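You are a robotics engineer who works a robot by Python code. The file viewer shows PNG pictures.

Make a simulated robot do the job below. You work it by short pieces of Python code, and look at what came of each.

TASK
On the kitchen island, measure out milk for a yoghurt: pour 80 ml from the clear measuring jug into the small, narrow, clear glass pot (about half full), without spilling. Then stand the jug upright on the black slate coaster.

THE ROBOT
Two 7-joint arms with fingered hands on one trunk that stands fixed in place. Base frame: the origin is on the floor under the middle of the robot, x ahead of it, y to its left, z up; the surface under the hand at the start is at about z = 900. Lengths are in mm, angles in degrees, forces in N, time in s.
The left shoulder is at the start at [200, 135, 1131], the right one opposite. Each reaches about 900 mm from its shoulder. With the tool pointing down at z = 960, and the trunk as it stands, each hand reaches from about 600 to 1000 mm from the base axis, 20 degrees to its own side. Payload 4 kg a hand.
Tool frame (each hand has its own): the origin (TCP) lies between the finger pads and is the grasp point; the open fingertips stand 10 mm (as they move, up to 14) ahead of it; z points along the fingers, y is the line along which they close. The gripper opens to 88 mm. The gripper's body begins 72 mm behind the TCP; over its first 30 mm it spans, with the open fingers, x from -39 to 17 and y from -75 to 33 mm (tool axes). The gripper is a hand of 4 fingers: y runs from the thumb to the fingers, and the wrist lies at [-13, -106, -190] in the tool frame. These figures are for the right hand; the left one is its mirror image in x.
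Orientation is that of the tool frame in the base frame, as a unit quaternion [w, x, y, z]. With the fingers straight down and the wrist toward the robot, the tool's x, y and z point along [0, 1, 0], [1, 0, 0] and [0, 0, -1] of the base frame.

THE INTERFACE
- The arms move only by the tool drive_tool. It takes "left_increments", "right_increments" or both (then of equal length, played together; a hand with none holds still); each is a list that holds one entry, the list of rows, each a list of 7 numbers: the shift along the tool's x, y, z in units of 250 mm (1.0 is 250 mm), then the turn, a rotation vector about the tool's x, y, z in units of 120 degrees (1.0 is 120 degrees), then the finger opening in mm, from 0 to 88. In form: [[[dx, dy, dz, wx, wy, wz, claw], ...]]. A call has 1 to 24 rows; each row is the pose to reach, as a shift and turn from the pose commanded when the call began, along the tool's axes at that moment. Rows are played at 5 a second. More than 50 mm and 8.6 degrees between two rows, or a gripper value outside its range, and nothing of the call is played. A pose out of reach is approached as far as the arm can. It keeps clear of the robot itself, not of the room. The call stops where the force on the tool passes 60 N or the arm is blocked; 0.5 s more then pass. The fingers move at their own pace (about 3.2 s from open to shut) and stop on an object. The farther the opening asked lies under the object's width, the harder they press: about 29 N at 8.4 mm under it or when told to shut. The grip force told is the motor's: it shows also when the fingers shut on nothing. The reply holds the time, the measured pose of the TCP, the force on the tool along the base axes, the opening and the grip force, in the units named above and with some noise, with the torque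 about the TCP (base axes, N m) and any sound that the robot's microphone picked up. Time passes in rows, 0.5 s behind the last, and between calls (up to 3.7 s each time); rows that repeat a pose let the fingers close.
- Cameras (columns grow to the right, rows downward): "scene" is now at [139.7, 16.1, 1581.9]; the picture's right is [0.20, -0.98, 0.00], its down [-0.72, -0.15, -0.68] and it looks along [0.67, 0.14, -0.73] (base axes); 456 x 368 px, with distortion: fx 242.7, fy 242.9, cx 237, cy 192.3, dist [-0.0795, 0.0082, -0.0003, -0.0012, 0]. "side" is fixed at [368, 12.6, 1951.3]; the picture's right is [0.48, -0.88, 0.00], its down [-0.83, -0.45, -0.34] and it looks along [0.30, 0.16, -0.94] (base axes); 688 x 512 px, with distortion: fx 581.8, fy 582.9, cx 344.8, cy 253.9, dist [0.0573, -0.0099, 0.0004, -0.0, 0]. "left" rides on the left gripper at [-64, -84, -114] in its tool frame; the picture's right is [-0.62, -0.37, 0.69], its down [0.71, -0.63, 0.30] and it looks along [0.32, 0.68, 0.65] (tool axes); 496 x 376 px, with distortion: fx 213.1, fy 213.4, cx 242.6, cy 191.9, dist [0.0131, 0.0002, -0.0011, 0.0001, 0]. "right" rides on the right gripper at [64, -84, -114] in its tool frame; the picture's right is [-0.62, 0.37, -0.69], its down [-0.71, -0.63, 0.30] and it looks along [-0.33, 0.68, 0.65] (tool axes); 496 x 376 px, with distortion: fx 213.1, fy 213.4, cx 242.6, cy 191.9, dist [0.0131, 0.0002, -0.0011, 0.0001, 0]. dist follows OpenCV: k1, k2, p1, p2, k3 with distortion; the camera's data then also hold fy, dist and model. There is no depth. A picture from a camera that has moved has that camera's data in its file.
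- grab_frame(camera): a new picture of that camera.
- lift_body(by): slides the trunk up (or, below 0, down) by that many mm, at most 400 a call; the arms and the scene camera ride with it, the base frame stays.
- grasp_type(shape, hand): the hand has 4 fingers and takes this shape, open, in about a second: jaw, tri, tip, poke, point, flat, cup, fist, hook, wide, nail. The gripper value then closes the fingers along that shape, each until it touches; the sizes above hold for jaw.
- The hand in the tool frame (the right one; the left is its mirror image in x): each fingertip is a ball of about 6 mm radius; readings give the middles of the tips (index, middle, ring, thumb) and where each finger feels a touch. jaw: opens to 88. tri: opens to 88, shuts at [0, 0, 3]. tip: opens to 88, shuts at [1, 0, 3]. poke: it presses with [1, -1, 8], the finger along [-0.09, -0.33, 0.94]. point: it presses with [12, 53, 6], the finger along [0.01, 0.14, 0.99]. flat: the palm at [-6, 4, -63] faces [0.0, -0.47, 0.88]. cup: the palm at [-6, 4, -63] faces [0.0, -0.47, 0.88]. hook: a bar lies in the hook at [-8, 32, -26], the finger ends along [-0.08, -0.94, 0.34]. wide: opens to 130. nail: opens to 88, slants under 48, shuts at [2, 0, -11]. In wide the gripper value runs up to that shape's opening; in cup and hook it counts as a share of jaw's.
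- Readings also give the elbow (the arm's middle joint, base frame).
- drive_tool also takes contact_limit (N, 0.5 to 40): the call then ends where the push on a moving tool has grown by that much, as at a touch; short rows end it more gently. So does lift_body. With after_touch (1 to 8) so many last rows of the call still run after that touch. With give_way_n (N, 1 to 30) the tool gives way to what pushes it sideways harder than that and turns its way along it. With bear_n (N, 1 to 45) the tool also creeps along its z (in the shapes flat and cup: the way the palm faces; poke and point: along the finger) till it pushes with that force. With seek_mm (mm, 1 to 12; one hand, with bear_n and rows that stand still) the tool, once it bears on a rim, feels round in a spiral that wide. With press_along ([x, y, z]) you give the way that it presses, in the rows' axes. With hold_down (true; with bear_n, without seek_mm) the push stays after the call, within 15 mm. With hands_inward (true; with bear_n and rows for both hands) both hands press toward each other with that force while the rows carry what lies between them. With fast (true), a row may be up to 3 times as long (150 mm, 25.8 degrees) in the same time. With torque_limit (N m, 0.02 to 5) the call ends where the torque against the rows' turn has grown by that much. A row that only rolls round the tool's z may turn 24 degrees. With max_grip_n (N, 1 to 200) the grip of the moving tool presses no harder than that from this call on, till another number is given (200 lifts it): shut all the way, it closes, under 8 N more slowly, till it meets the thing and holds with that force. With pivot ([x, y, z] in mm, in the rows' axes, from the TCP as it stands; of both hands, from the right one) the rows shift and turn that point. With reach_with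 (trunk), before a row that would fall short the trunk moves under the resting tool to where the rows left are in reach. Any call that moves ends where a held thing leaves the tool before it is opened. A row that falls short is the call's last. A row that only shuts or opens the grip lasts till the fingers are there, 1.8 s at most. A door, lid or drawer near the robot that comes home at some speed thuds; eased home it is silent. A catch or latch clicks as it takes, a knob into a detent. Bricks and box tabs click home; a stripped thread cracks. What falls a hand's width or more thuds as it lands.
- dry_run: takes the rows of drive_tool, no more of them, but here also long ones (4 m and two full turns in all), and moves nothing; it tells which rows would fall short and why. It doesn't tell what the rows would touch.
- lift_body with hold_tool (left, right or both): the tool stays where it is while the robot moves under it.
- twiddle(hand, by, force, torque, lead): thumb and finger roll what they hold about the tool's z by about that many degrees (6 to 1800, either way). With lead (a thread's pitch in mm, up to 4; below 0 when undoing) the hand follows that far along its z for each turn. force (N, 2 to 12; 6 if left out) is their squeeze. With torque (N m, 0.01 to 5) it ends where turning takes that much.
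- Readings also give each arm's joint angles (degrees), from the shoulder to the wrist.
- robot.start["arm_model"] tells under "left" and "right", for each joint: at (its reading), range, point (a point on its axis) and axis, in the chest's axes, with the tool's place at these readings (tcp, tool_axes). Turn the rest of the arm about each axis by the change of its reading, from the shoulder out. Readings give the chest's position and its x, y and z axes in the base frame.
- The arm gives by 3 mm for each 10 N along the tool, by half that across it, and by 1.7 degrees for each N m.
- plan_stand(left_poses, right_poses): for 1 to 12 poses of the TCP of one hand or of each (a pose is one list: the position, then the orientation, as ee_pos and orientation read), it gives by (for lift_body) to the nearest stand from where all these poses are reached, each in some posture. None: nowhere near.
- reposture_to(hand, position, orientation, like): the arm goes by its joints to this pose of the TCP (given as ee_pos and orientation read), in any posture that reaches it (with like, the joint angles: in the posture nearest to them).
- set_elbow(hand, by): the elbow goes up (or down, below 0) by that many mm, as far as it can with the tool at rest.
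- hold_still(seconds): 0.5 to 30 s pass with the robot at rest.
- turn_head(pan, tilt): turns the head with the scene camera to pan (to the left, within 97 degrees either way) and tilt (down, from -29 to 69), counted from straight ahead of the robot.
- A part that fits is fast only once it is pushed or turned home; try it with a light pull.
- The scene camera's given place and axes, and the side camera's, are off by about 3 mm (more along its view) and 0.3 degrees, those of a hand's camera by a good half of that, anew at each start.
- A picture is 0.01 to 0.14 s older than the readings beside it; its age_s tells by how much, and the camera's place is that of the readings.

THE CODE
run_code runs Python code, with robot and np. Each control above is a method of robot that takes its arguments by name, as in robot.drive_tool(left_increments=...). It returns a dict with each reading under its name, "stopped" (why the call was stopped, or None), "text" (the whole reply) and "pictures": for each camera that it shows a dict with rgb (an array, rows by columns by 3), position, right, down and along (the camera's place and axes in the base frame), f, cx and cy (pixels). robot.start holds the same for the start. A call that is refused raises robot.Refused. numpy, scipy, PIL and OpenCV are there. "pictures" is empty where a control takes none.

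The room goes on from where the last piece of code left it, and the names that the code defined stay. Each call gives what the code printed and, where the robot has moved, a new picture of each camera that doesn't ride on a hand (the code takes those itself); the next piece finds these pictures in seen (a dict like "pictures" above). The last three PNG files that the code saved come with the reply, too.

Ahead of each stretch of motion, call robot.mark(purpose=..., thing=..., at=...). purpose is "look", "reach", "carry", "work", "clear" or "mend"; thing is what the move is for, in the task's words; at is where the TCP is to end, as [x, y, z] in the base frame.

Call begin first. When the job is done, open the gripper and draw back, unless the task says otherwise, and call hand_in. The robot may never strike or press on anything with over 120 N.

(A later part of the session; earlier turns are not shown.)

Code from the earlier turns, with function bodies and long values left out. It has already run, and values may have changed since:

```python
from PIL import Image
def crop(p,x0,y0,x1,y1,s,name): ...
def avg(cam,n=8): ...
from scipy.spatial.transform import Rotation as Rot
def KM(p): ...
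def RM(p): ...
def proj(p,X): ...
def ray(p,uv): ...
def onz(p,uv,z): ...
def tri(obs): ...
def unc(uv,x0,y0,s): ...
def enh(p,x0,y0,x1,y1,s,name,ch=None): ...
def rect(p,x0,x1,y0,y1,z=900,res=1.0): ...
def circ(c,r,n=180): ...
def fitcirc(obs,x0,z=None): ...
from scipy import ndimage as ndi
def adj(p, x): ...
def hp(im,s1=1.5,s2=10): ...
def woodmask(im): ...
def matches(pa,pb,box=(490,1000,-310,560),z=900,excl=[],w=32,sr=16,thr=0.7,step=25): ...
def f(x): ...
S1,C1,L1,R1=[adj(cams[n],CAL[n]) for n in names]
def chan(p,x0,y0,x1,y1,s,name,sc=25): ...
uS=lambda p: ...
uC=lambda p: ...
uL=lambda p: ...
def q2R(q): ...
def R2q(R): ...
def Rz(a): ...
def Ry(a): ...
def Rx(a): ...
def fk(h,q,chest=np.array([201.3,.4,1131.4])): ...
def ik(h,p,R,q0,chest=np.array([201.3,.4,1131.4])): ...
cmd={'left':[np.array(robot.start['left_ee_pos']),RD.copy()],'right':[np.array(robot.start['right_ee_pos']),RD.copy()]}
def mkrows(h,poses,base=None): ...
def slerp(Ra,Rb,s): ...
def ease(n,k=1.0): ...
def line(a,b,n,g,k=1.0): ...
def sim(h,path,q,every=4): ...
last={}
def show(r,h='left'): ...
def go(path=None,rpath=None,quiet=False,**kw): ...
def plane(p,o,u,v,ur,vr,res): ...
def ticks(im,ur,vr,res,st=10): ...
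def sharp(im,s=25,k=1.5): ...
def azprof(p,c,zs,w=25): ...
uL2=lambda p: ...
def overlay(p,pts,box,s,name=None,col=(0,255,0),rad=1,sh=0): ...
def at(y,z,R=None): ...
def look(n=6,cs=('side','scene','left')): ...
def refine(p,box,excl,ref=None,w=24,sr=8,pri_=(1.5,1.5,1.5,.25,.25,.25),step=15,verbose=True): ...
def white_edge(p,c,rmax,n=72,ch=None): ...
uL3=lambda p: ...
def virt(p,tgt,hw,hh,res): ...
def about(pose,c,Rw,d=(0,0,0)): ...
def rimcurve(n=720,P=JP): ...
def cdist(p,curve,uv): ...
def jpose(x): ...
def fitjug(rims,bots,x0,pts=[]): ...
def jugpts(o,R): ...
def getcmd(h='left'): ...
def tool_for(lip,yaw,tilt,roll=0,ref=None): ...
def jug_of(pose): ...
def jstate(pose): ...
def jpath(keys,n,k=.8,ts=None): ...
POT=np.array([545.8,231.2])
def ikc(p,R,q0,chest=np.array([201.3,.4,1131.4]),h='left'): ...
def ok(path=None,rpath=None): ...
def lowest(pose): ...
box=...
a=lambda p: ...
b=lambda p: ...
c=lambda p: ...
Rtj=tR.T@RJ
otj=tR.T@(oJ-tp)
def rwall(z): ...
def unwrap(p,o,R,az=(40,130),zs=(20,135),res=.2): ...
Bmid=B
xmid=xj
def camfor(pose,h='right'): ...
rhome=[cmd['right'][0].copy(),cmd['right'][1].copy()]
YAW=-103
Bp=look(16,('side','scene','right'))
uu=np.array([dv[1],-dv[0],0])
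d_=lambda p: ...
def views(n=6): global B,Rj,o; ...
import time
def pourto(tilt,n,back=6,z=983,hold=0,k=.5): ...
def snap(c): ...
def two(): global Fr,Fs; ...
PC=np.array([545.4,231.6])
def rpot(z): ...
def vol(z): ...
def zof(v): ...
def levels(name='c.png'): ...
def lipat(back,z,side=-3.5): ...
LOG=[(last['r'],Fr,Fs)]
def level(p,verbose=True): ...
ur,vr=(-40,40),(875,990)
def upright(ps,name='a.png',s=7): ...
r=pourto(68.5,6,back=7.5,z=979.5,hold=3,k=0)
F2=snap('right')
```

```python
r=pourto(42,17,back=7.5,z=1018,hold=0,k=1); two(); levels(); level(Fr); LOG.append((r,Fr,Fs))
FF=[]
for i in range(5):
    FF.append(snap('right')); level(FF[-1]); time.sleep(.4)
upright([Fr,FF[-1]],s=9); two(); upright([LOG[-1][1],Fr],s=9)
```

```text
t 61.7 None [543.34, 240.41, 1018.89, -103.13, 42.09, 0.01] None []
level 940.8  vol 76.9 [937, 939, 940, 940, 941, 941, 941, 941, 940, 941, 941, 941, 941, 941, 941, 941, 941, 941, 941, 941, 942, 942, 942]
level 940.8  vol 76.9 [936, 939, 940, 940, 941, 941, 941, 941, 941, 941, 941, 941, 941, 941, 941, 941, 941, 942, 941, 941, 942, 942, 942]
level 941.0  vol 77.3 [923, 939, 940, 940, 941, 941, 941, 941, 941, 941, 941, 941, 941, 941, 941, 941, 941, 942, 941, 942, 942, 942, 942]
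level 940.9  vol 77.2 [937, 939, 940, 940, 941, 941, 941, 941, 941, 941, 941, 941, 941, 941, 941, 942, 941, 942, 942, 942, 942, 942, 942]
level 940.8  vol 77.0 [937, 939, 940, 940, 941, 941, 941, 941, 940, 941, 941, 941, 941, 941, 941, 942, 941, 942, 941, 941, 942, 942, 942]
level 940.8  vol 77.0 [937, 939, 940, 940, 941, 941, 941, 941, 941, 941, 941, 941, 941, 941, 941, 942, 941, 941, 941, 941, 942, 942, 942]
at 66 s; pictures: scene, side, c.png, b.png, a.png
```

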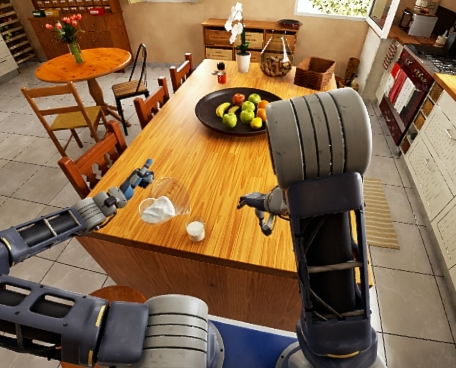

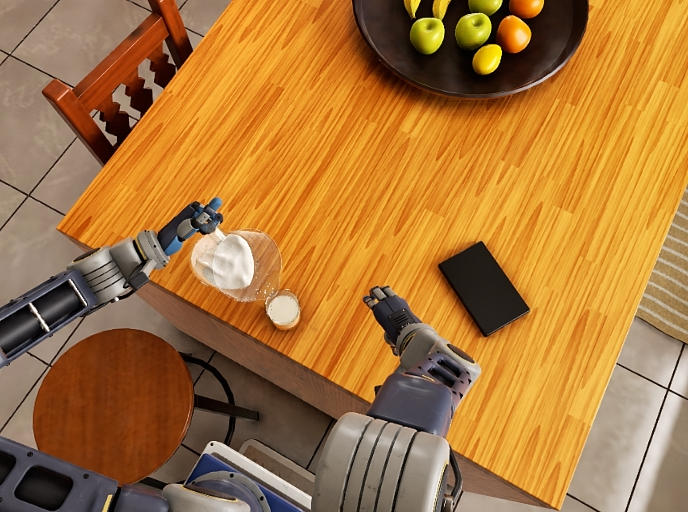

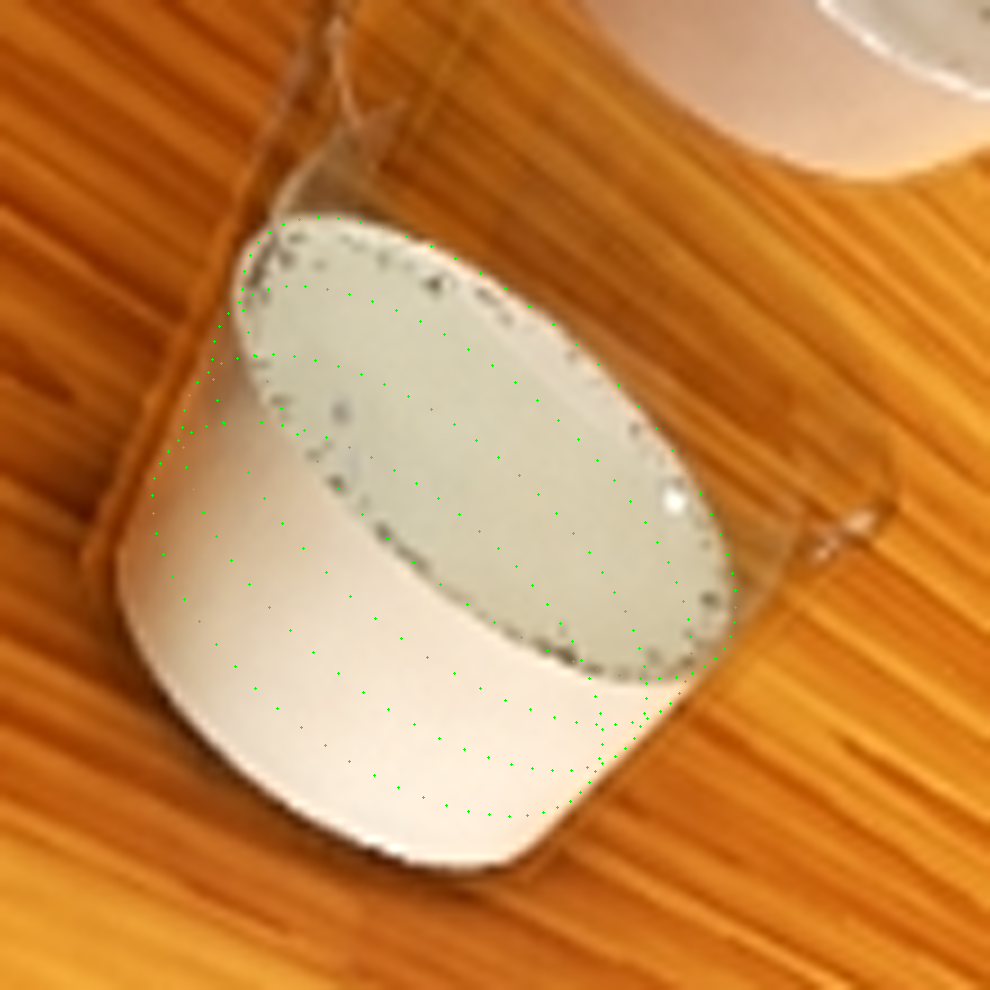

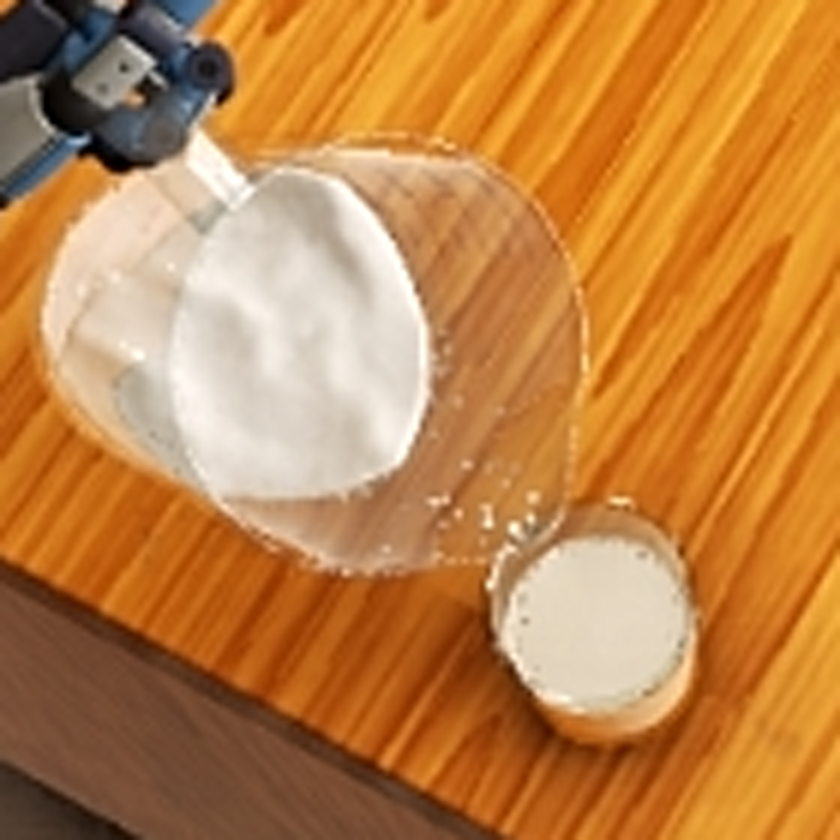

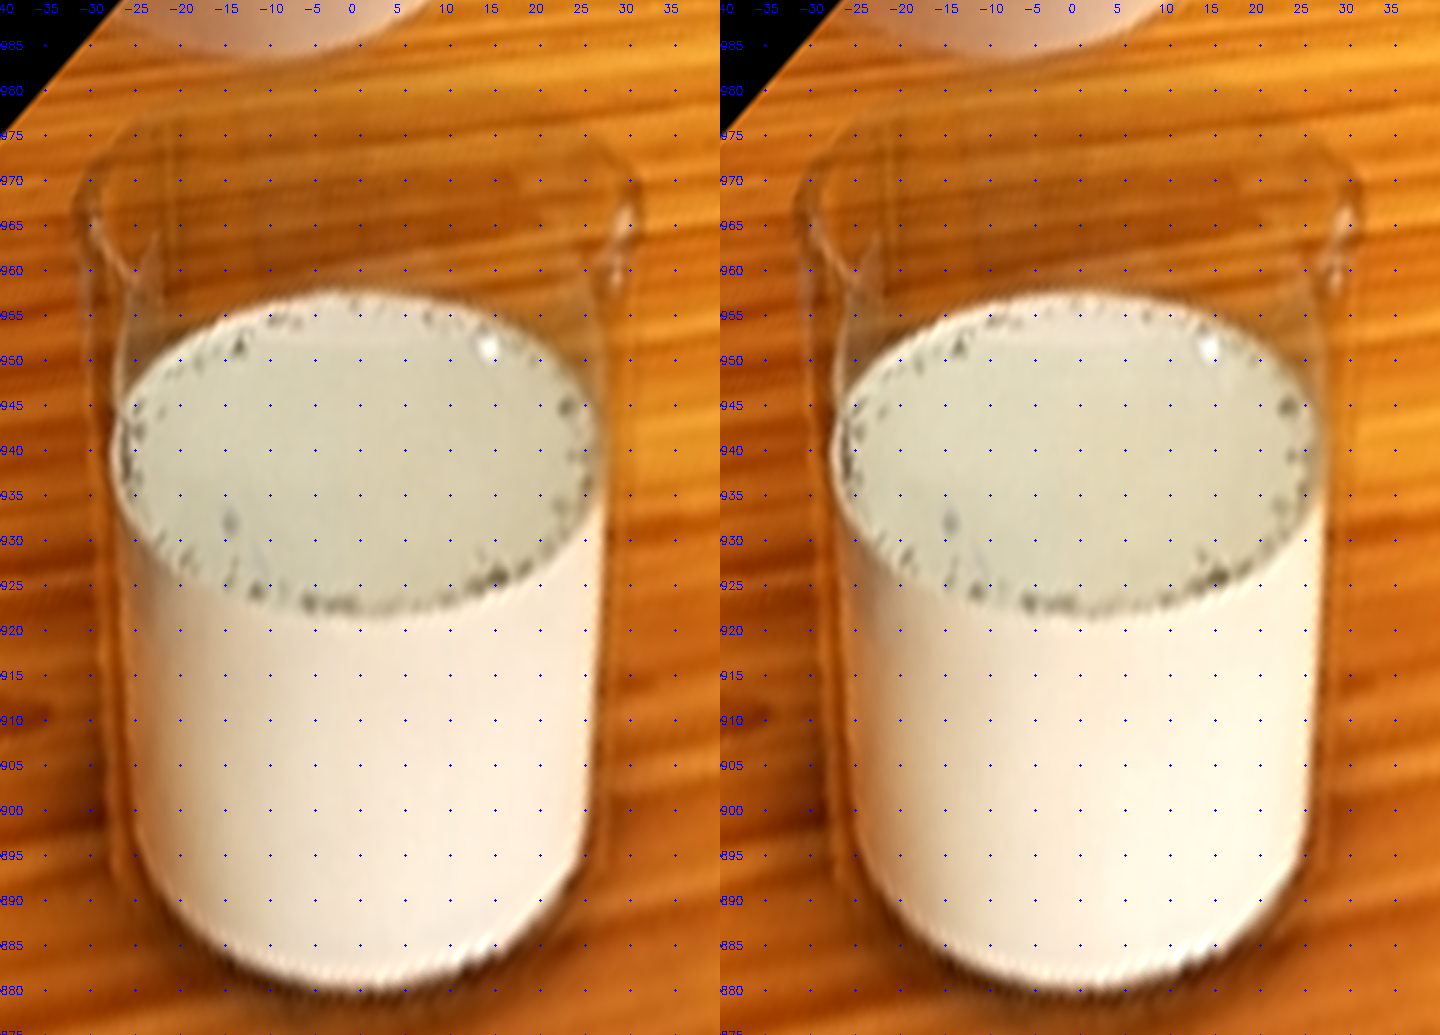

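```python
COAST=np.array([767.3,-64.0])
r=last['r']; ql=np.array(r['left_joint angles']); print(ql,r['left_elbow'])
for yaw in (-100,-110,-120,-130,-140):
    T=tool_for([*COAST,912],yaw,0,ref=(0,0,0))
    s0=jstate(cmd['left']); s1=jstate(tool_for([*COAST,935],yaw,0,ref=(0,0,0))); sm=jstate(tool_for([700,215,965],(yaw+YAW)/2,18,ref=(0,0,0)))
    q=sim('left',jpath([s0,sm,s1],16)+[(T[0],T[1],0)],ql,17); _,_,pts,ax=fk('left',q); print(yaw,'  axis6',ax[5].round(2),'low',(pts[5][2]-abs(ax[5][2])*55-np.sqrt(1-ax[5][2]**2)*38).round())
    q,e=ikc(*T,[30,80,45,90,100,60,-90.]); _,_,pts,ax=fk('left',q); print('    centred',q.round(0),'e%.1f'%e,pts[3].round(0),pts[5].round(0),ax[5].round(2),'low',(pts[5][2]-abs(ax[5][2])*55-np.sqrt(1-ax[5][2]**2)*38).round())
inj=lambda X:(np.array(X,float)-otj)@Rtj
print('wrist',inj([13,-106,-190]).round(),'cam',inj([-64,-84,-114]).round(),'flange',inj([13,-64,-134]).round())
TIPS={0:[[-5.3,-2.9,-50.9],[9.6,-3,-54.9],[23.4,-4,-59.6]],10:[[-5.8,3,-41.5],[7.4,3.4,-41.3],[22.9,1.6,-40.1]],36:[[-6,7.9,-31],[8.4,7.6,-25.8],[22.7,4.2,-30.9]],66:[[-6,15.9,-19.7],[7.9,18.9,-14.8],[22.9,15.1,-18.8]],88:[[-7,27.9,-12.8],[7.9,32.3,-7.3],[23.4,25.9,-13.2]]}
for k_,v in TIPS.items(): print(k_,inj(v).round().tolist())
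print('thumb',inj([[-42,40,-36],[-28,2,-61]]).round().tolist(),'dip/pip open',inj([[8,47,-12],[8,52,-33]]).round().tolist())
# wrist housing size from an earlier side picture
pw=dict(Bp['side']); q=np.array([104.0,68.5,66.6,118.4,57.0,38.3,-83.0]); _,_,pts,ax=fk('left',q)
e1=np.cross(ax[5],[0,0,1.]); e1/=np.linalg.norm(e1); e2=np.cross(ax[5],e1); t=np.linspace(0,6.28,40)
print(ax[5].round(2))
overlay(pw,np.vstack([pts[5]+h*ax[5]+38*(np.outer(np.cos(t),e1)+np.outer(np.sin(t),e2)) for h in (-50,50)]),(50,200,200,330),7,'a.png',rad=2);
Fl=snap('left'); overlay(Fl,None,(100,130,496,376),4,'b.png',sh=.8);
```

```text
[104.2  69.9  65.6 118.   55.6  39.3 -81.9] [147.2, 476.5, 1240.6]
16 [ 804.  -20. 1031.] q [  44.  100.   70.  108.  132.   52. -135.] e0.0 elb [ 478.  356. 1058.] wr [628.  87. 963.]
-100   axis6 [-0.4  -0.41  0.82] low 896.0
    centred [  33.   81.   51.  108.  138.   69. -115.] e0.0 [ 516.  309. 1168.] [628.  87. 963.] [-0.45 -0.67  0.59] low 900.0
16 [ 811.  -27. 1031.] q [  45.  102.   73.  102.  119.   38. -122.] e0.0 elb [ 473.  359. 1050.] wr [656. 109. 963.]
-110   axis6 [-0.53 -0.5   0.68] low 898.0
    centred [  33.   80.   49.  102.  126.   61. -102.] e0.0 [ 516.  308. 1173.] [656. 109. 963.] [-0.59 -0.7   0.41] low 906.0
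16 [ 817.  -35. 1031.] q [ 45. 105.  77.  95.  94.  26. -97.] e0.0 elb [ 472.  354. 1034.] wr [688. 126. 963.]
-120   axis6 [-0.71 -0.62  0.34] low 909.0
    centred [ 32.  80.  48.  95. 112.  56. -87.] e0.0 [ 519.  303. 1171.] [688. 126. 963.] [-0.71 -0.68  0.16] low 917.0
16 [ 821.  -45. 1031.] q [ 40.  97.  71.  86.  74.  34. -67.] e0.0 elb [ 496.  337. 1075.] wr [722. 137. 963.]
-130   axis6 [-0.78 -0.61 -0.16] low 917.0
    centred [ 29.  80.  46.  86.  98.  56. -70.] e0.0 [ 527.  288. 1169.] [722. 137. 963.] [-0.79 -0.61 -0.12] low 919.0
16 [ 824.  -54. 1031.] q [ 34.  92.  64.  76.  63.  45. -48.] e0.0 elb [ 518.  306. 1101.] wr [758. 142. 963.]
-140   axis6 [-0.74 -0.48 -0.47] low 904.0
    centred [ 25.  81.  43.  76.  85.  60. -54.] e0.0 [ 537.  265. 1162.] [758. 142. 963.] [-0.79 -0.48 -0.39] low 907.0
wrist [-125. -164.   51.] cam [-102. -115.  147.] flange [-108.  -98.   67.]
0 [[-88.0, -4.0, 108.0], [-86.0, -4.0, 93.0], [-86.0, -5.0, 78.0]]
10 [[-84.0, 6.0, 112.0], [-81.0, 9.0, 99.0], [-74.0, 11.0, 85.0]]
36 [[-79.0, 16.0, 115.0], [-71.0, 21.0, 103.0], [-69.0, 18.0, 88.0]]
66 [[-76.0, 29.0, 118.0], [-70.0, 37.0, 107.0], [-67.0, 34.0, 91.0]]
88 [[-78.0, 43.0, 121.0], [-72.0, 52.0, 108.0], [-69.0, 46.0, 92.0]]
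thumb [[-112.0, 33.0, 146.0], [-104.0, -10.0, 127.0]] dip/pip open [[-85.0, 61.0, 106.0], [-104.0, 53.0, 100.0]]
[-0.43 -0.69 -0.59]
at 70 s; pictures: a.png, b.png
```

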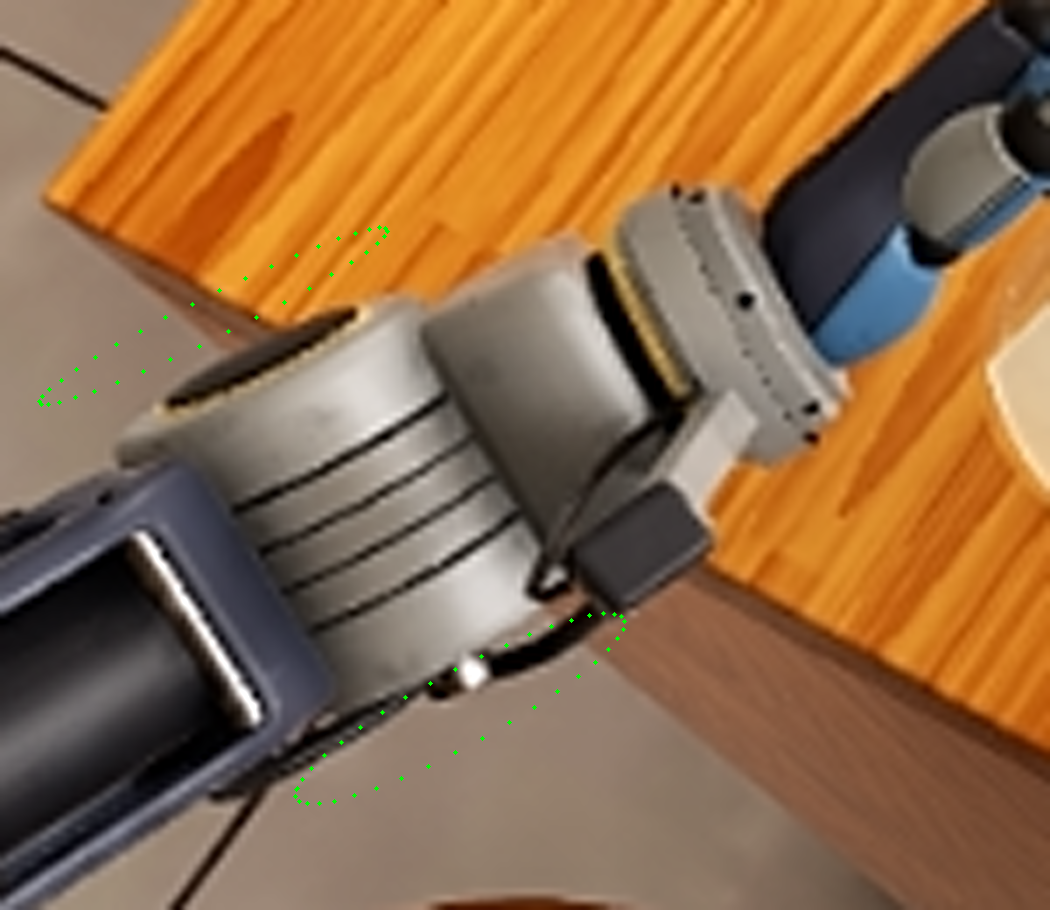

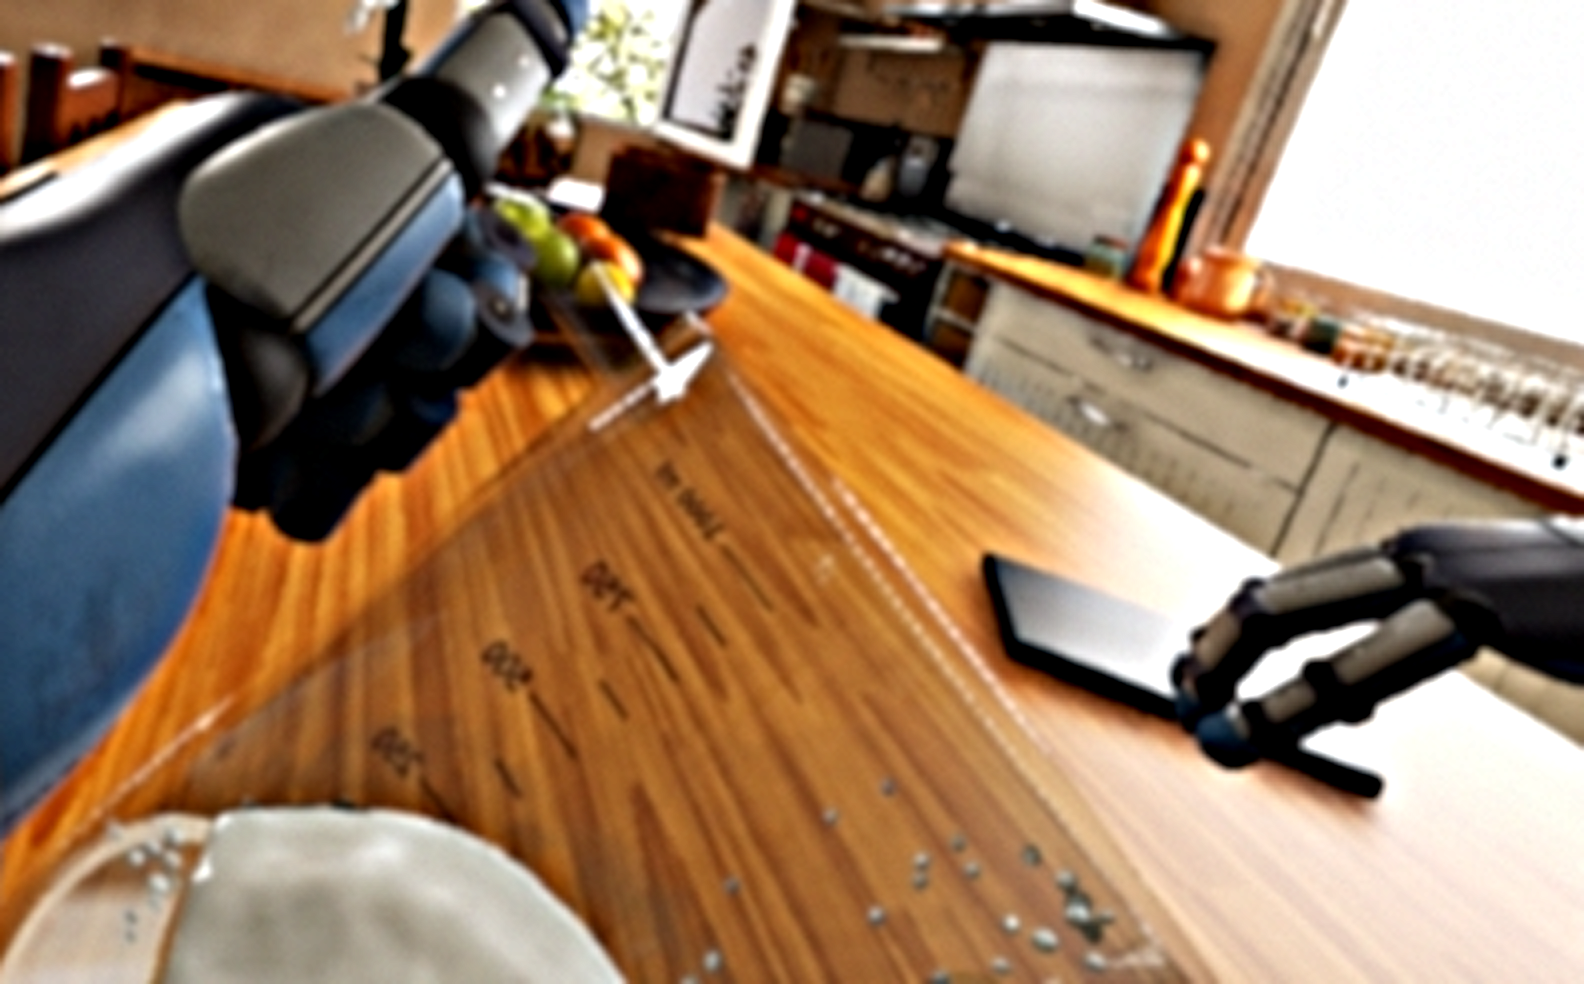

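```python
def segd(a,b,X):
    t=np.clip((X-a)@(b-a)/((b-a)@(b-a)),0,1); return np.linalg.norm(X-(a+np.outer(t,b-a)),axis=1).min()
potpts=np.vstack([circ((*POT,z),31,24) for z in (920,945,968)])
def jugcloud(T): o,Rj,_=jug_of(T); return o+np.vstack([rimcurve(36),circ((0,0,0),52,24),circ((0,0,50),54,24),circ((0,0,100),56,24)])@Rj.T
def audit(path,q,rpath=None,qr=None,every=3):
    for i,T in enumerate(path):
        q,e=ik('left',T[0],T[1],q); _,_,pts,ax=fk('left',q); s=''
        if rpath:
            TRi=rpath[min(i,len(rpath)-1)]; hand=TRi[0]+np.array([[0,50,0],[0,-50,0],[0,0,-70],[-13,-106,-190],[64,-84,-114]])@TRi[1].T
            s='R-jug %.0f R-Lwrist %.0f'%(np.linalg.norm(jugcloud(T)[:,None]-hand[None],axis=2).min(),min(segd(pts[3],pts[5],hand),segd(pts[5],T[0]+T[1]@[-64,-84,-114],hand)))
        if i%every==every-1 or i==len(path)-1: print(i,q.round(0),'e%.1f'%e,'elb',pts[3].round(0),'wr',pts[5].round(0),'fore-pot %.0f hand-pot %.0f jug-pot %.0f low %.0f'%(segd(pts[3],pts[5],potpts),segd(pts[5],T[0]+T[1]@[10,10,-60],potpts),np.linalg.norm(jugcloud(T)[:,None]-potpts[None],axis=2).min(),lowest(T)),s)
    return q
YC=-124
s0=jstate(cmd['left'])
keys=[s0,jstate(tool_for([640,300,1020],-108,24,ref=(0,0,0))),jstate(tool_for([735,110,1030],-117,7,ref=(0,0,0))),jstate(tool_for([*COAST,940],YC,0,ref=(0,0,0)))]
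cpath=jpath(keys,24,.8,ts=[0,.3,.65,1])
rpath=line(cmd['right'],rhome,16,88,.8); rpath+=[rpath[-1]]*8
Tend=tuple(tool_for([*COAST,912],YC,0,ref=(0,0,0)))+(0,)
print('as is'); audit(cpath+[Tend],ql,rpath)
qe,e=ikc(*cmd['left'],ql); print('raised',qe.round(0),fk('left',qe)[2][3].round(0)); audit(cpath+[Tend],qe,rpath)
print('steps',[round(np.linalg.norm(a[0]-b[0])) for a,b in zip(cpath[:-1],cpath[1:])])
```

```text
as is
2 [102.  70.  66. 117.  58.  40. -79.] e0.0 elb [ 162.  478. 1243.] wr [ 445.  475. 1092.] fore-pot 264 hand-pot 194 jug-pot 44 low 942 R-jug 163 R-Lwrist 367
5 [ 98.  69.  68. 115.  61.  40. -72.] e0.0 elb [ 186.  478. 1249.] wr [ 475.  464. 1107.] fore-pot 254 hand-pot 208 jug-pot 53 low 971 R-jug 173 R-Lwrist 376
8 [ 91.  70.  71. 113.  67.  37. -67.] e0.0 elb [ 230.  479. 1243.] wr [ 523.  431. 1119.] fore-pot 227 hand-pot 210 jug-pot 54 low 1004 R-jug 176 R-Lwrist 376
11 [ 79.  75.  75. 110.  76.  31. -68.] e0.0 elb [ 305.  472. 1215.] wr [ 590.  362. 1116.] fore-pot 183 hand-pot 183 jug-pot 99 low 1026 R-jug 166 R-Lwrist 352
14 [ 65.  82.  77. 105.  85.  27. -75.] e0.0 elb [ 385.  445. 1171.] wr [ 649.  279. 1091.] fore-pot 148 hand-pot 148 jug-pot 164 low 1021 R-jug 162 R-Lwrist 319
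17 [ 54.  89.  76. 101.  90.  26. -82.] e0.0 elb [ 439.  407. 1127.] wr [ 680.  208. 1050.] fore-pot 112 hand-pot 134 jug-pot 219 low 991 R-jug 160 R-Lwrist 280
20 [ 47.  95.  75.  96.  91.  28. -85.] e0.0 elb [ 471.  373. 1094.] wr [ 695.  157. 1012.] fore-pot 82 hand-pot 143 jug-pot 263 low 958 R-jug 171 R-Lwrist 260
23 [ 43.  97.  74.  94.  91.  29. -86.] e0.0 elb [ 485.  353. 1078.] wr [701. 131. 991.] fore-pot 68 hand-pot 156 jug-pot 285 low 940 R-jug 183 R-Lwrist 254
24 [ 42.  99.  72.  91.  88.  31. -84.] e0.0 elb [ 486.  347. 1065.] wr [701. 131. 963.] fore-pot 49 hand-pot 154 jug-pot 284 low 912 R-jug 202 R-Lwrist 268
raised [ 79.  47.  29. 118.  82.  71. -97.] [ 270.  413. 1354.]
2 [ 78.  46.  30. 117.  83.  72. -92.] e0.0 elb [ 276.  409. 1357.] wr [ 445.  475. 1092.] fore-pot 264 hand-pot 194 jug-pot 44 low 942 R-jug 163 R-Lwrist 367
5 [ 76.  46.  33. 115.  86.  72. -83.] e0.0 elb [ 288.  401. 1361.] wr [ 475.  464. 1107.] fore-pot 254 hand-pot 208 jug-pot 53 low 971 R-jug 173 R-Lwrist 376
8 [ 71.  46.  37. 113.  91.  69. -75.] e0.0 elb [ 314.  392. 1360.] wr [ 523.  431. 1119.] fore-pot 227 hand-pot 210 jug-pot 54 low 1004 R-jug 176 R-Lwrist 376
11 [ 61.  50.  41. 110.  98.  64. -70.] e0.0 elb [ 364.  379. 1344.] wr [ 590.  362. 1116.] fore-pot 183 hand-pot 183 jug-pot 99 low 1026 R-jug 166 R-Lwrist 352
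14 [ 49.  57.  44. 105. 105.  60. -71.] e0.0 elb [ 425.  358. 1308.] wr [ 649.  279. 1091.] fore-pot 148 hand-pot 148 jug-pot 164 low 1021 R-jug 162 R-Lwrist 319
17 [ 40.  64.  45. 101. 108.  58. -74.] e0.0 elb [ 474.  331. 1265.] wr [ 680.  208. 1050.] fore-pot 132 hand-pot 134 jug-pot 219 low 991 R-jug 160 R-Lwrist 280
20 [ 33.  71.  45.  96. 110.  58. -77.] e0.0 elb [ 506.  305. 1226.] wr [ 695.  157. 1012.] fore-pot 124 hand-pot 143 jug-pot 263 low 958 R-jug 171 R-Lwrist 260
23 [ 30.  74.  45.  94. 110.  58. -78.] e0.0 elb [ 520.  288. 1205.] wr [701. 131. 991.] fore-pot 121 hand-pot 156 jug-pot 285 low 940 R-jug 183 R-Lwrist 254
24 [ 29.  78.  43.  91. 109.  59. -79.] e0.0 elb [ 526.  286. 1184.] wr [701. 131. 963.] fore-pot 103 hand-pot 154 jug-pot 284 low 912 R-jug 202 R-Lwrist 268
steps [7, 9, 11, 13, 15, 18, 21, 25, 29, 32, 34, 35, 34, 33, 31, 29, 27, 25, 22, 19, 15, 11, 7]
at 70 s; pictures: none, as the robot has not moved
```

```python
robot.mark(purpose='carry',thing='clear measuring jug, to the black slate coaster',at=cpath[-1][0].tolist())
r=robot.set_elbow(hand='left',by=115); last['r']=r; show(r)
cc=getcmd(); print((cc[0]-cmd['left'][0]).round(1),np.degrees(Rot.from_matrix(cc[1]@cmd['left'][1].T).as_rotvec()).round(2))
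if np.linalg.norm(cc[0]-cmd['left'][0])>1.5: cmd['left']=cc
if r['left_elbow'][2]>1310 and ok(cpath,rpath):
    r=go(cpath,rpath)
    B=look(2,('side','scene','left','right'))
    o,Rj,e=jug_of([np.array(r['left_ee_pos']),q2R(r['left_orientation'])])
    bs=box(B['side'],o+Rj@[0,0,60],120); bc=box(B['scene'],o+Rj@[0,0,70],80); br=box(B['right'],o+Rj@[0,0,70],160); print(bs,bc,br)
    overlay(B['left'],jugpts(o,Rj),(70,130,440,376),4,'a.png',sh=.8,rad=1); overlay(B['side'],jugpts(o,Rj),bs,9,'b.png',sh=.5,rad=1);overlay(B['right'],jugpts(o,Rj),br,7,'c.png',rad=1,sh=.5);
```

```text
t 71.0 stopped None
   left_ee_pos [595.4, 336.2, 1085.1]
   left_orientation [0.564, 0.559, 0.566, -0.222]
   left_ft_force [0.1, -0.2, -3.9]
   left_ft_torque [-0.07, -0.07, 0.0]
   left_finger_gap 0.0
   left_finger_force 29.0
   left_shape hook
   left_fingertips [[-6.3, -3.0, -51.4], [9.6, -3.0, -54.9], [23.1, -5.1, -60.9], [-43.8, 40.0, -36.0]]
   left_touch [[-8.1, 0.0, -53.3], [8.2, -0.7, -57.8], [21.4, -3.0, -64.2], [-22.5, 1.3, -55.8]]
   left_joint angles [79.9, 46.8, 29.5, 118.0, 81.9, 71.5, -96.9]
   left_elbow [265.4, 410.4, 1353.0]
   chest [201.4, 1.1, 1130.5]
fit 0.9
[-0.4 -0.1  0.6] [-0.03  0.04 -0.04]
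t 76.5 stopped None
   left_ee_pos [818.0, -38.8, 1060.1]
   left_orientation [0.583, 0.389, 0.434, -0.566]
   left_ft_force [-1.0, 0.0, -2.7]
   left_ft_torque [0.1, -0.17, -0.05]
   left_finger_gap 0.0
   left_finger_force 29.4
   left_shape hook
   left_fingertips [[-6.3, -3.0, -51.4], [9.6, -3.0, -54.9], [23.1, -5.1, -60.9], [-43.8, 40.0, -36.0]]
   left_touch [[-7.8, -0.3, -52.6], [7.3, -0.8, -57.6], [21.9, -3.4, -64.0], [-21.7, -0.5, -54.8]]
   left_joint angles [29.9, 73.7, 44.8, 94.3, 110.9, 58.0, -78.4]
   left_elbow [519.0, 288.6, 1206.0]
   left joints allow a turn about the tool's z of [100.0, -140.0]
   right joints allow a turn about the tool's z of [10.0, -170.0]
   chest [201.5, 0.7, 1130.2]
   err [-1.   0.2  0.7] [-0.23  0.14  0.21]
t 76.5 stopped None
   left_touch [[-7.8, -0.3, -52.6], [7.3, -0.8, -57.6], [21.9, -3.4, -64.0], [-21.7, -0.5, -54.8]]
   right_ee_pos [521.2, -81.4, 1204.3]
   right_orientation [0.0, 0.707, 0.707, -0.001]
   right_ft_force [0.2, 0.2, 0.8]
   right_ft_torque [-0.02, -0.01, 0.05]
   right_finger_gap 87.6
   right_finger_force 0.0
   right_shape jaw
   right_fingertips [[4.4, 50.0, 1.8], [-9.2, 50.2, 2.6], [-22.9, 49.7, 0.1], [0.0, -49.3, 1.8]]
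   right_joint angles [9.0, -21.5, 14.6, 133.2, 2.9, 30.9, 4.4]
   right_elbow [103.8, -109.7, 1477.9]
   left joints allow a turn about the tool's z of [100.0, -140.0]
   right joints allow a turn about the tool's z of [10.0, -170.0]
   chest [201.5, 0.7, 1130.2]
   err [-0.9 -2.2  3. ] [-0.08  0.08 -0.  ]
(435, 211, 555, 331) (255, 138, 335, 218) (133, 73, 293, 233)
at 77 s; pictures: scene, side, a.png, b.png, c.png
```

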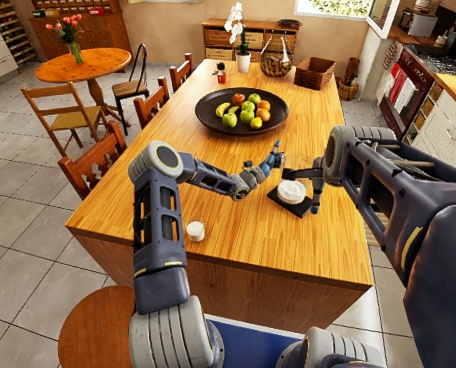

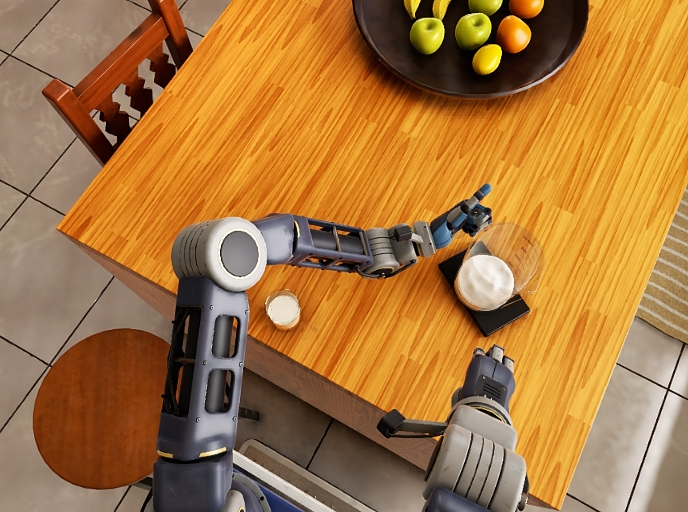

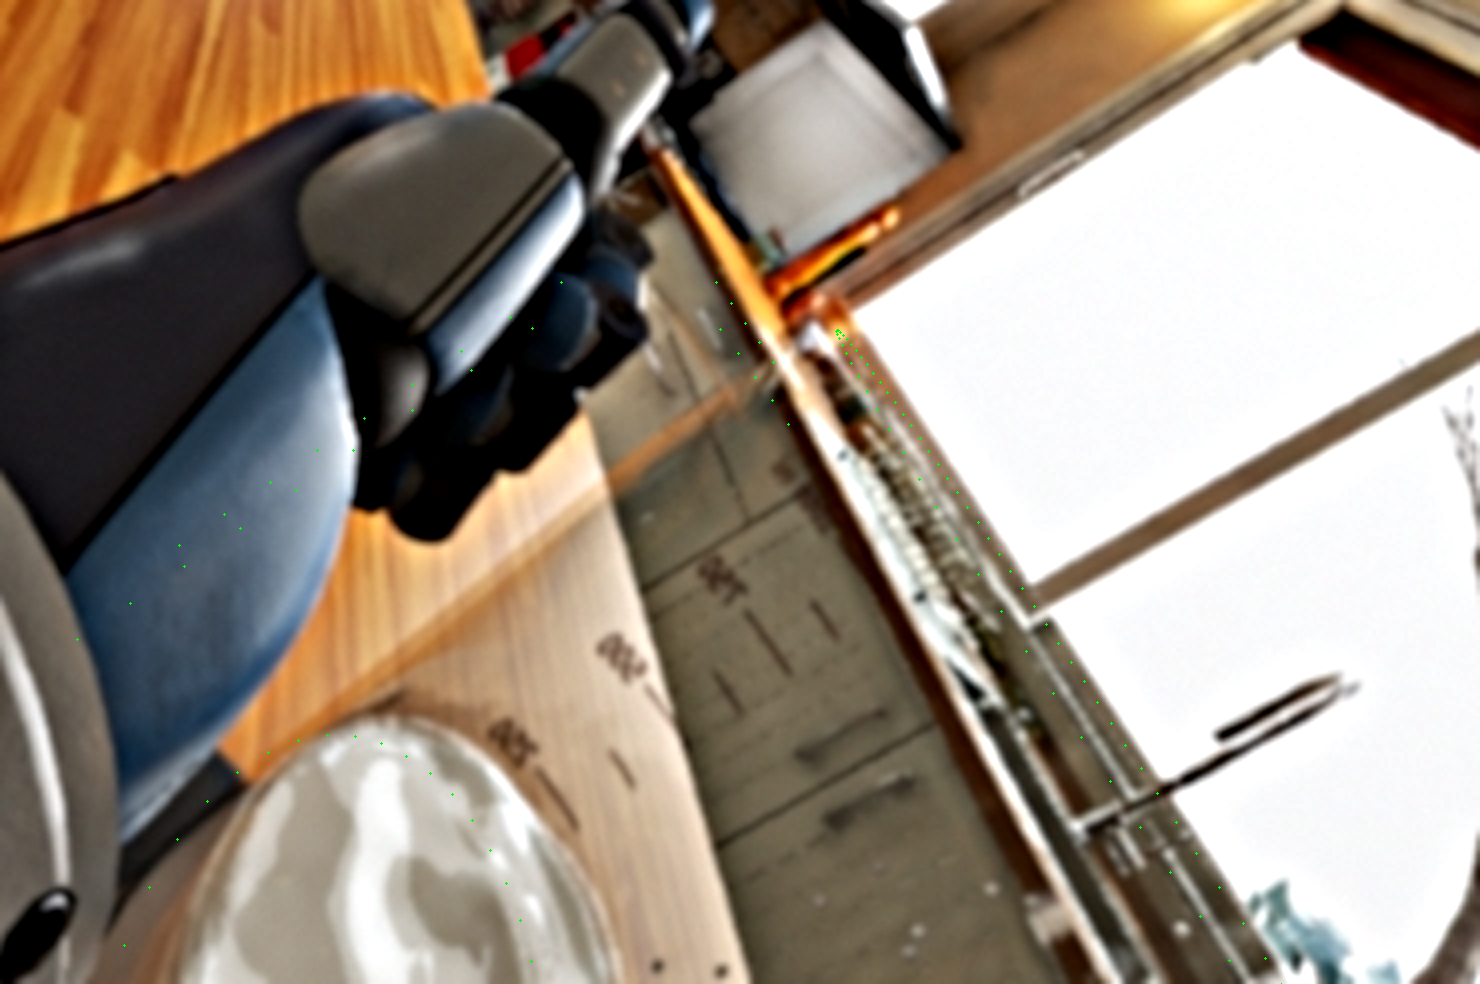

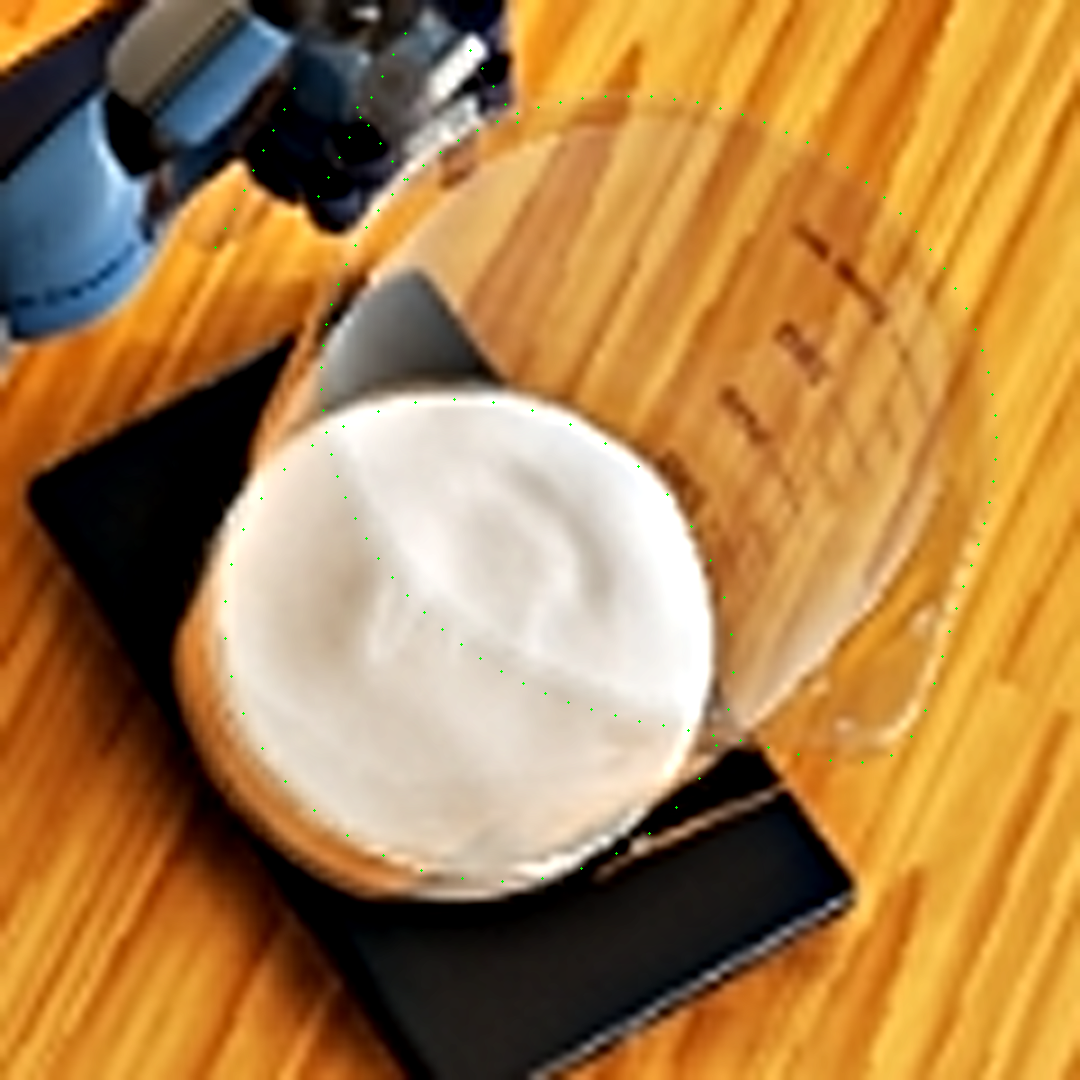

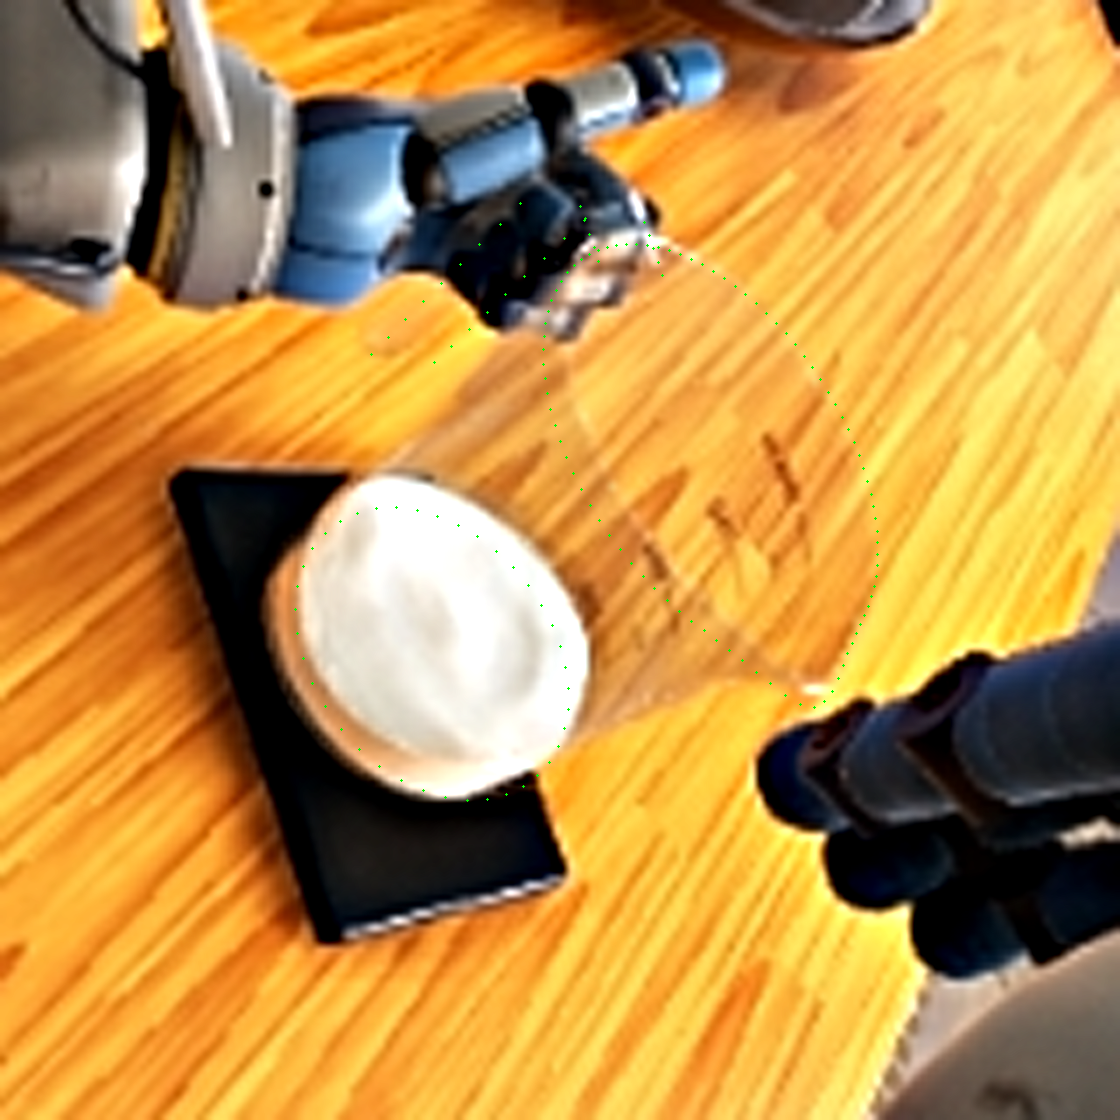

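```python
R3=refine(B['right'],(485,1100,-310,240),[(780,-80,150),(900,-80,140)])
b=lambda p:unc(p,435,211,9); c=lambda p:unc(p,133,73,7); a=lambda p:unc(p,70,130,4)
rims=[(B['side'],b([(640,102),(780,132),(880,203),(965,310),(992,450),(968,560),(935,665),(905,730),(845,748),(660,715),(540,672),(420,592),(345,470),(330,300),(385,200),(500,120)]),1.5),
(R3,c([(655,243),(740,290),(830,400),(875,540),(860,630),(820,690),(720,630),(650,545),(605,475),(570,385),(590,255)]),1.5)]
bots=[(B['side'],b([(176,660),(198,750),(255,830),(330,882),(420,900),(510,893)]),1.5),(R3,c([(272,570),(266,620),(295,700),(350,765),(430,798),(490,790)]),1.5)]
# scale marks: their places on the jug from the earlier fit
om,Rm=jpose(xmid); pl=Bmid['left']
def onwall(uv):
    d=ray(pl,uv)[0]@Rm; c0=(pl['position']-om)@Rm; t=np.arange(300,100,-.1); X=c0+t[:,None]*d
    return X[np.argmax(np.hypot(X[:,0],X[:,1])<rwall(X[:,2]))]
mk=[(B['left'],a(n_),onwall(unc(o_,100,130,4)),.7) for o_,n_ in (((578,730),(690,742)),((682,665),(790,675)),((732,633),(838,640)),((513,638),(622,660)),((617,568),(722,580)))]
xj=fitjug(rims,bots,[*o,YC,2,0],mk); oJ,RJ=jpose(xj)
xj2=fitjug(rims,bots,[*o,YC,2,0])
for s_,r_ in (((98,238),(190,468)),((428,738),(340,932)),((736,555),(566,872))): print(tri([(S1,unc(s_,425,230,7)),(R3,c(r_))]))
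Cc=onz(S1,unc([(397,72),(98,238),(428,738),(736,555)],425,230,7),911.5); print(Cc.round(1),Cc.mean(0))
print('slate corner from left cam',tri([(S1,unc((397,72),425,230,7)),(Fl,unc((985,553),100,130,4))]))
overlay(B['side'],jugpts(oJ,RJ),bs,9,'b.png',sh=.5,rad=2);overlay(R3,jugpts(oJ,RJ),br,7,'c.png',rad=2,sh=.5);
```

```text
refine 197 [1.2 0.5] [-0.55  0.3  -0.84  0.01 -0.06  0.18] 0.27
[ 7.541e+02 -5.720e+01  9.449e+02 -1.215e+02 -4.000e-01 -5.200e+00] [ 0.7 -1.  -0.9 -1.8 -0.8  0.2  1.5  1.9  0.3 -0.2  0.7 -0.4 -0.1 -0.3
  0.6  0.8  1.4  0.4 -0.7 -0.7 -0.3  1.7 -2.1 -0.  -0.1 -0.3  1.1  0.1
 -0.6 -1.  -0.9  0.7  1.3 -0.1 -1.2 -1.2 -1.3 -0.1  0.2 -0.9  1.7  0.
  0.3  0.3  0.  -1.  -0.   0.1  0. ]
[ 7.544e+02 -5.690e+01  9.437e+02 -1.256e+02 -6.000e-01 -5.500e+00] [ 0.6 -1.  -0.8 -1.7 -0.6  0.  -0.4  0.5  2.2  0.1  0.4 -0.9 -0.6 -0.9
  0.2  0.5  0.8 -0.2 -1.4 -1.2 -1.   2.  -1.3  0.3  0.  -0.3  0.6  0.2
 -0.5 -0.9 -0.9  0.7  1.2  0.1 -0.9 -0.9 -1.   0.   0. ]
(array([765.9,  26.8, 915.2]), [array([0.3, 0.1]), array([-0.3, -0.2])])
(array([ 683.9, -104.4,  915.7]), [array([-0., -0.]), array([0., 0.])])
(array([ 768.6, -154.8,  910.6]), [array([-0.2, -0.3]), array([0.1, 0.2])])
[[ 849.4  -23.1  911.5]
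 [ 767.2   27.5  911.5]
 [ 685.2 -104.9  911.5]
 [ 768.  -155.2  911.5]] [767.42946124 -63.92265612 911.5       ]
slate corner from left cam (array([849.1, -23.3, 911.2]), [array([0. , 0.2]), array([-0.1, -0.1])])
at 77 s; pictures: b.png, c.png
```

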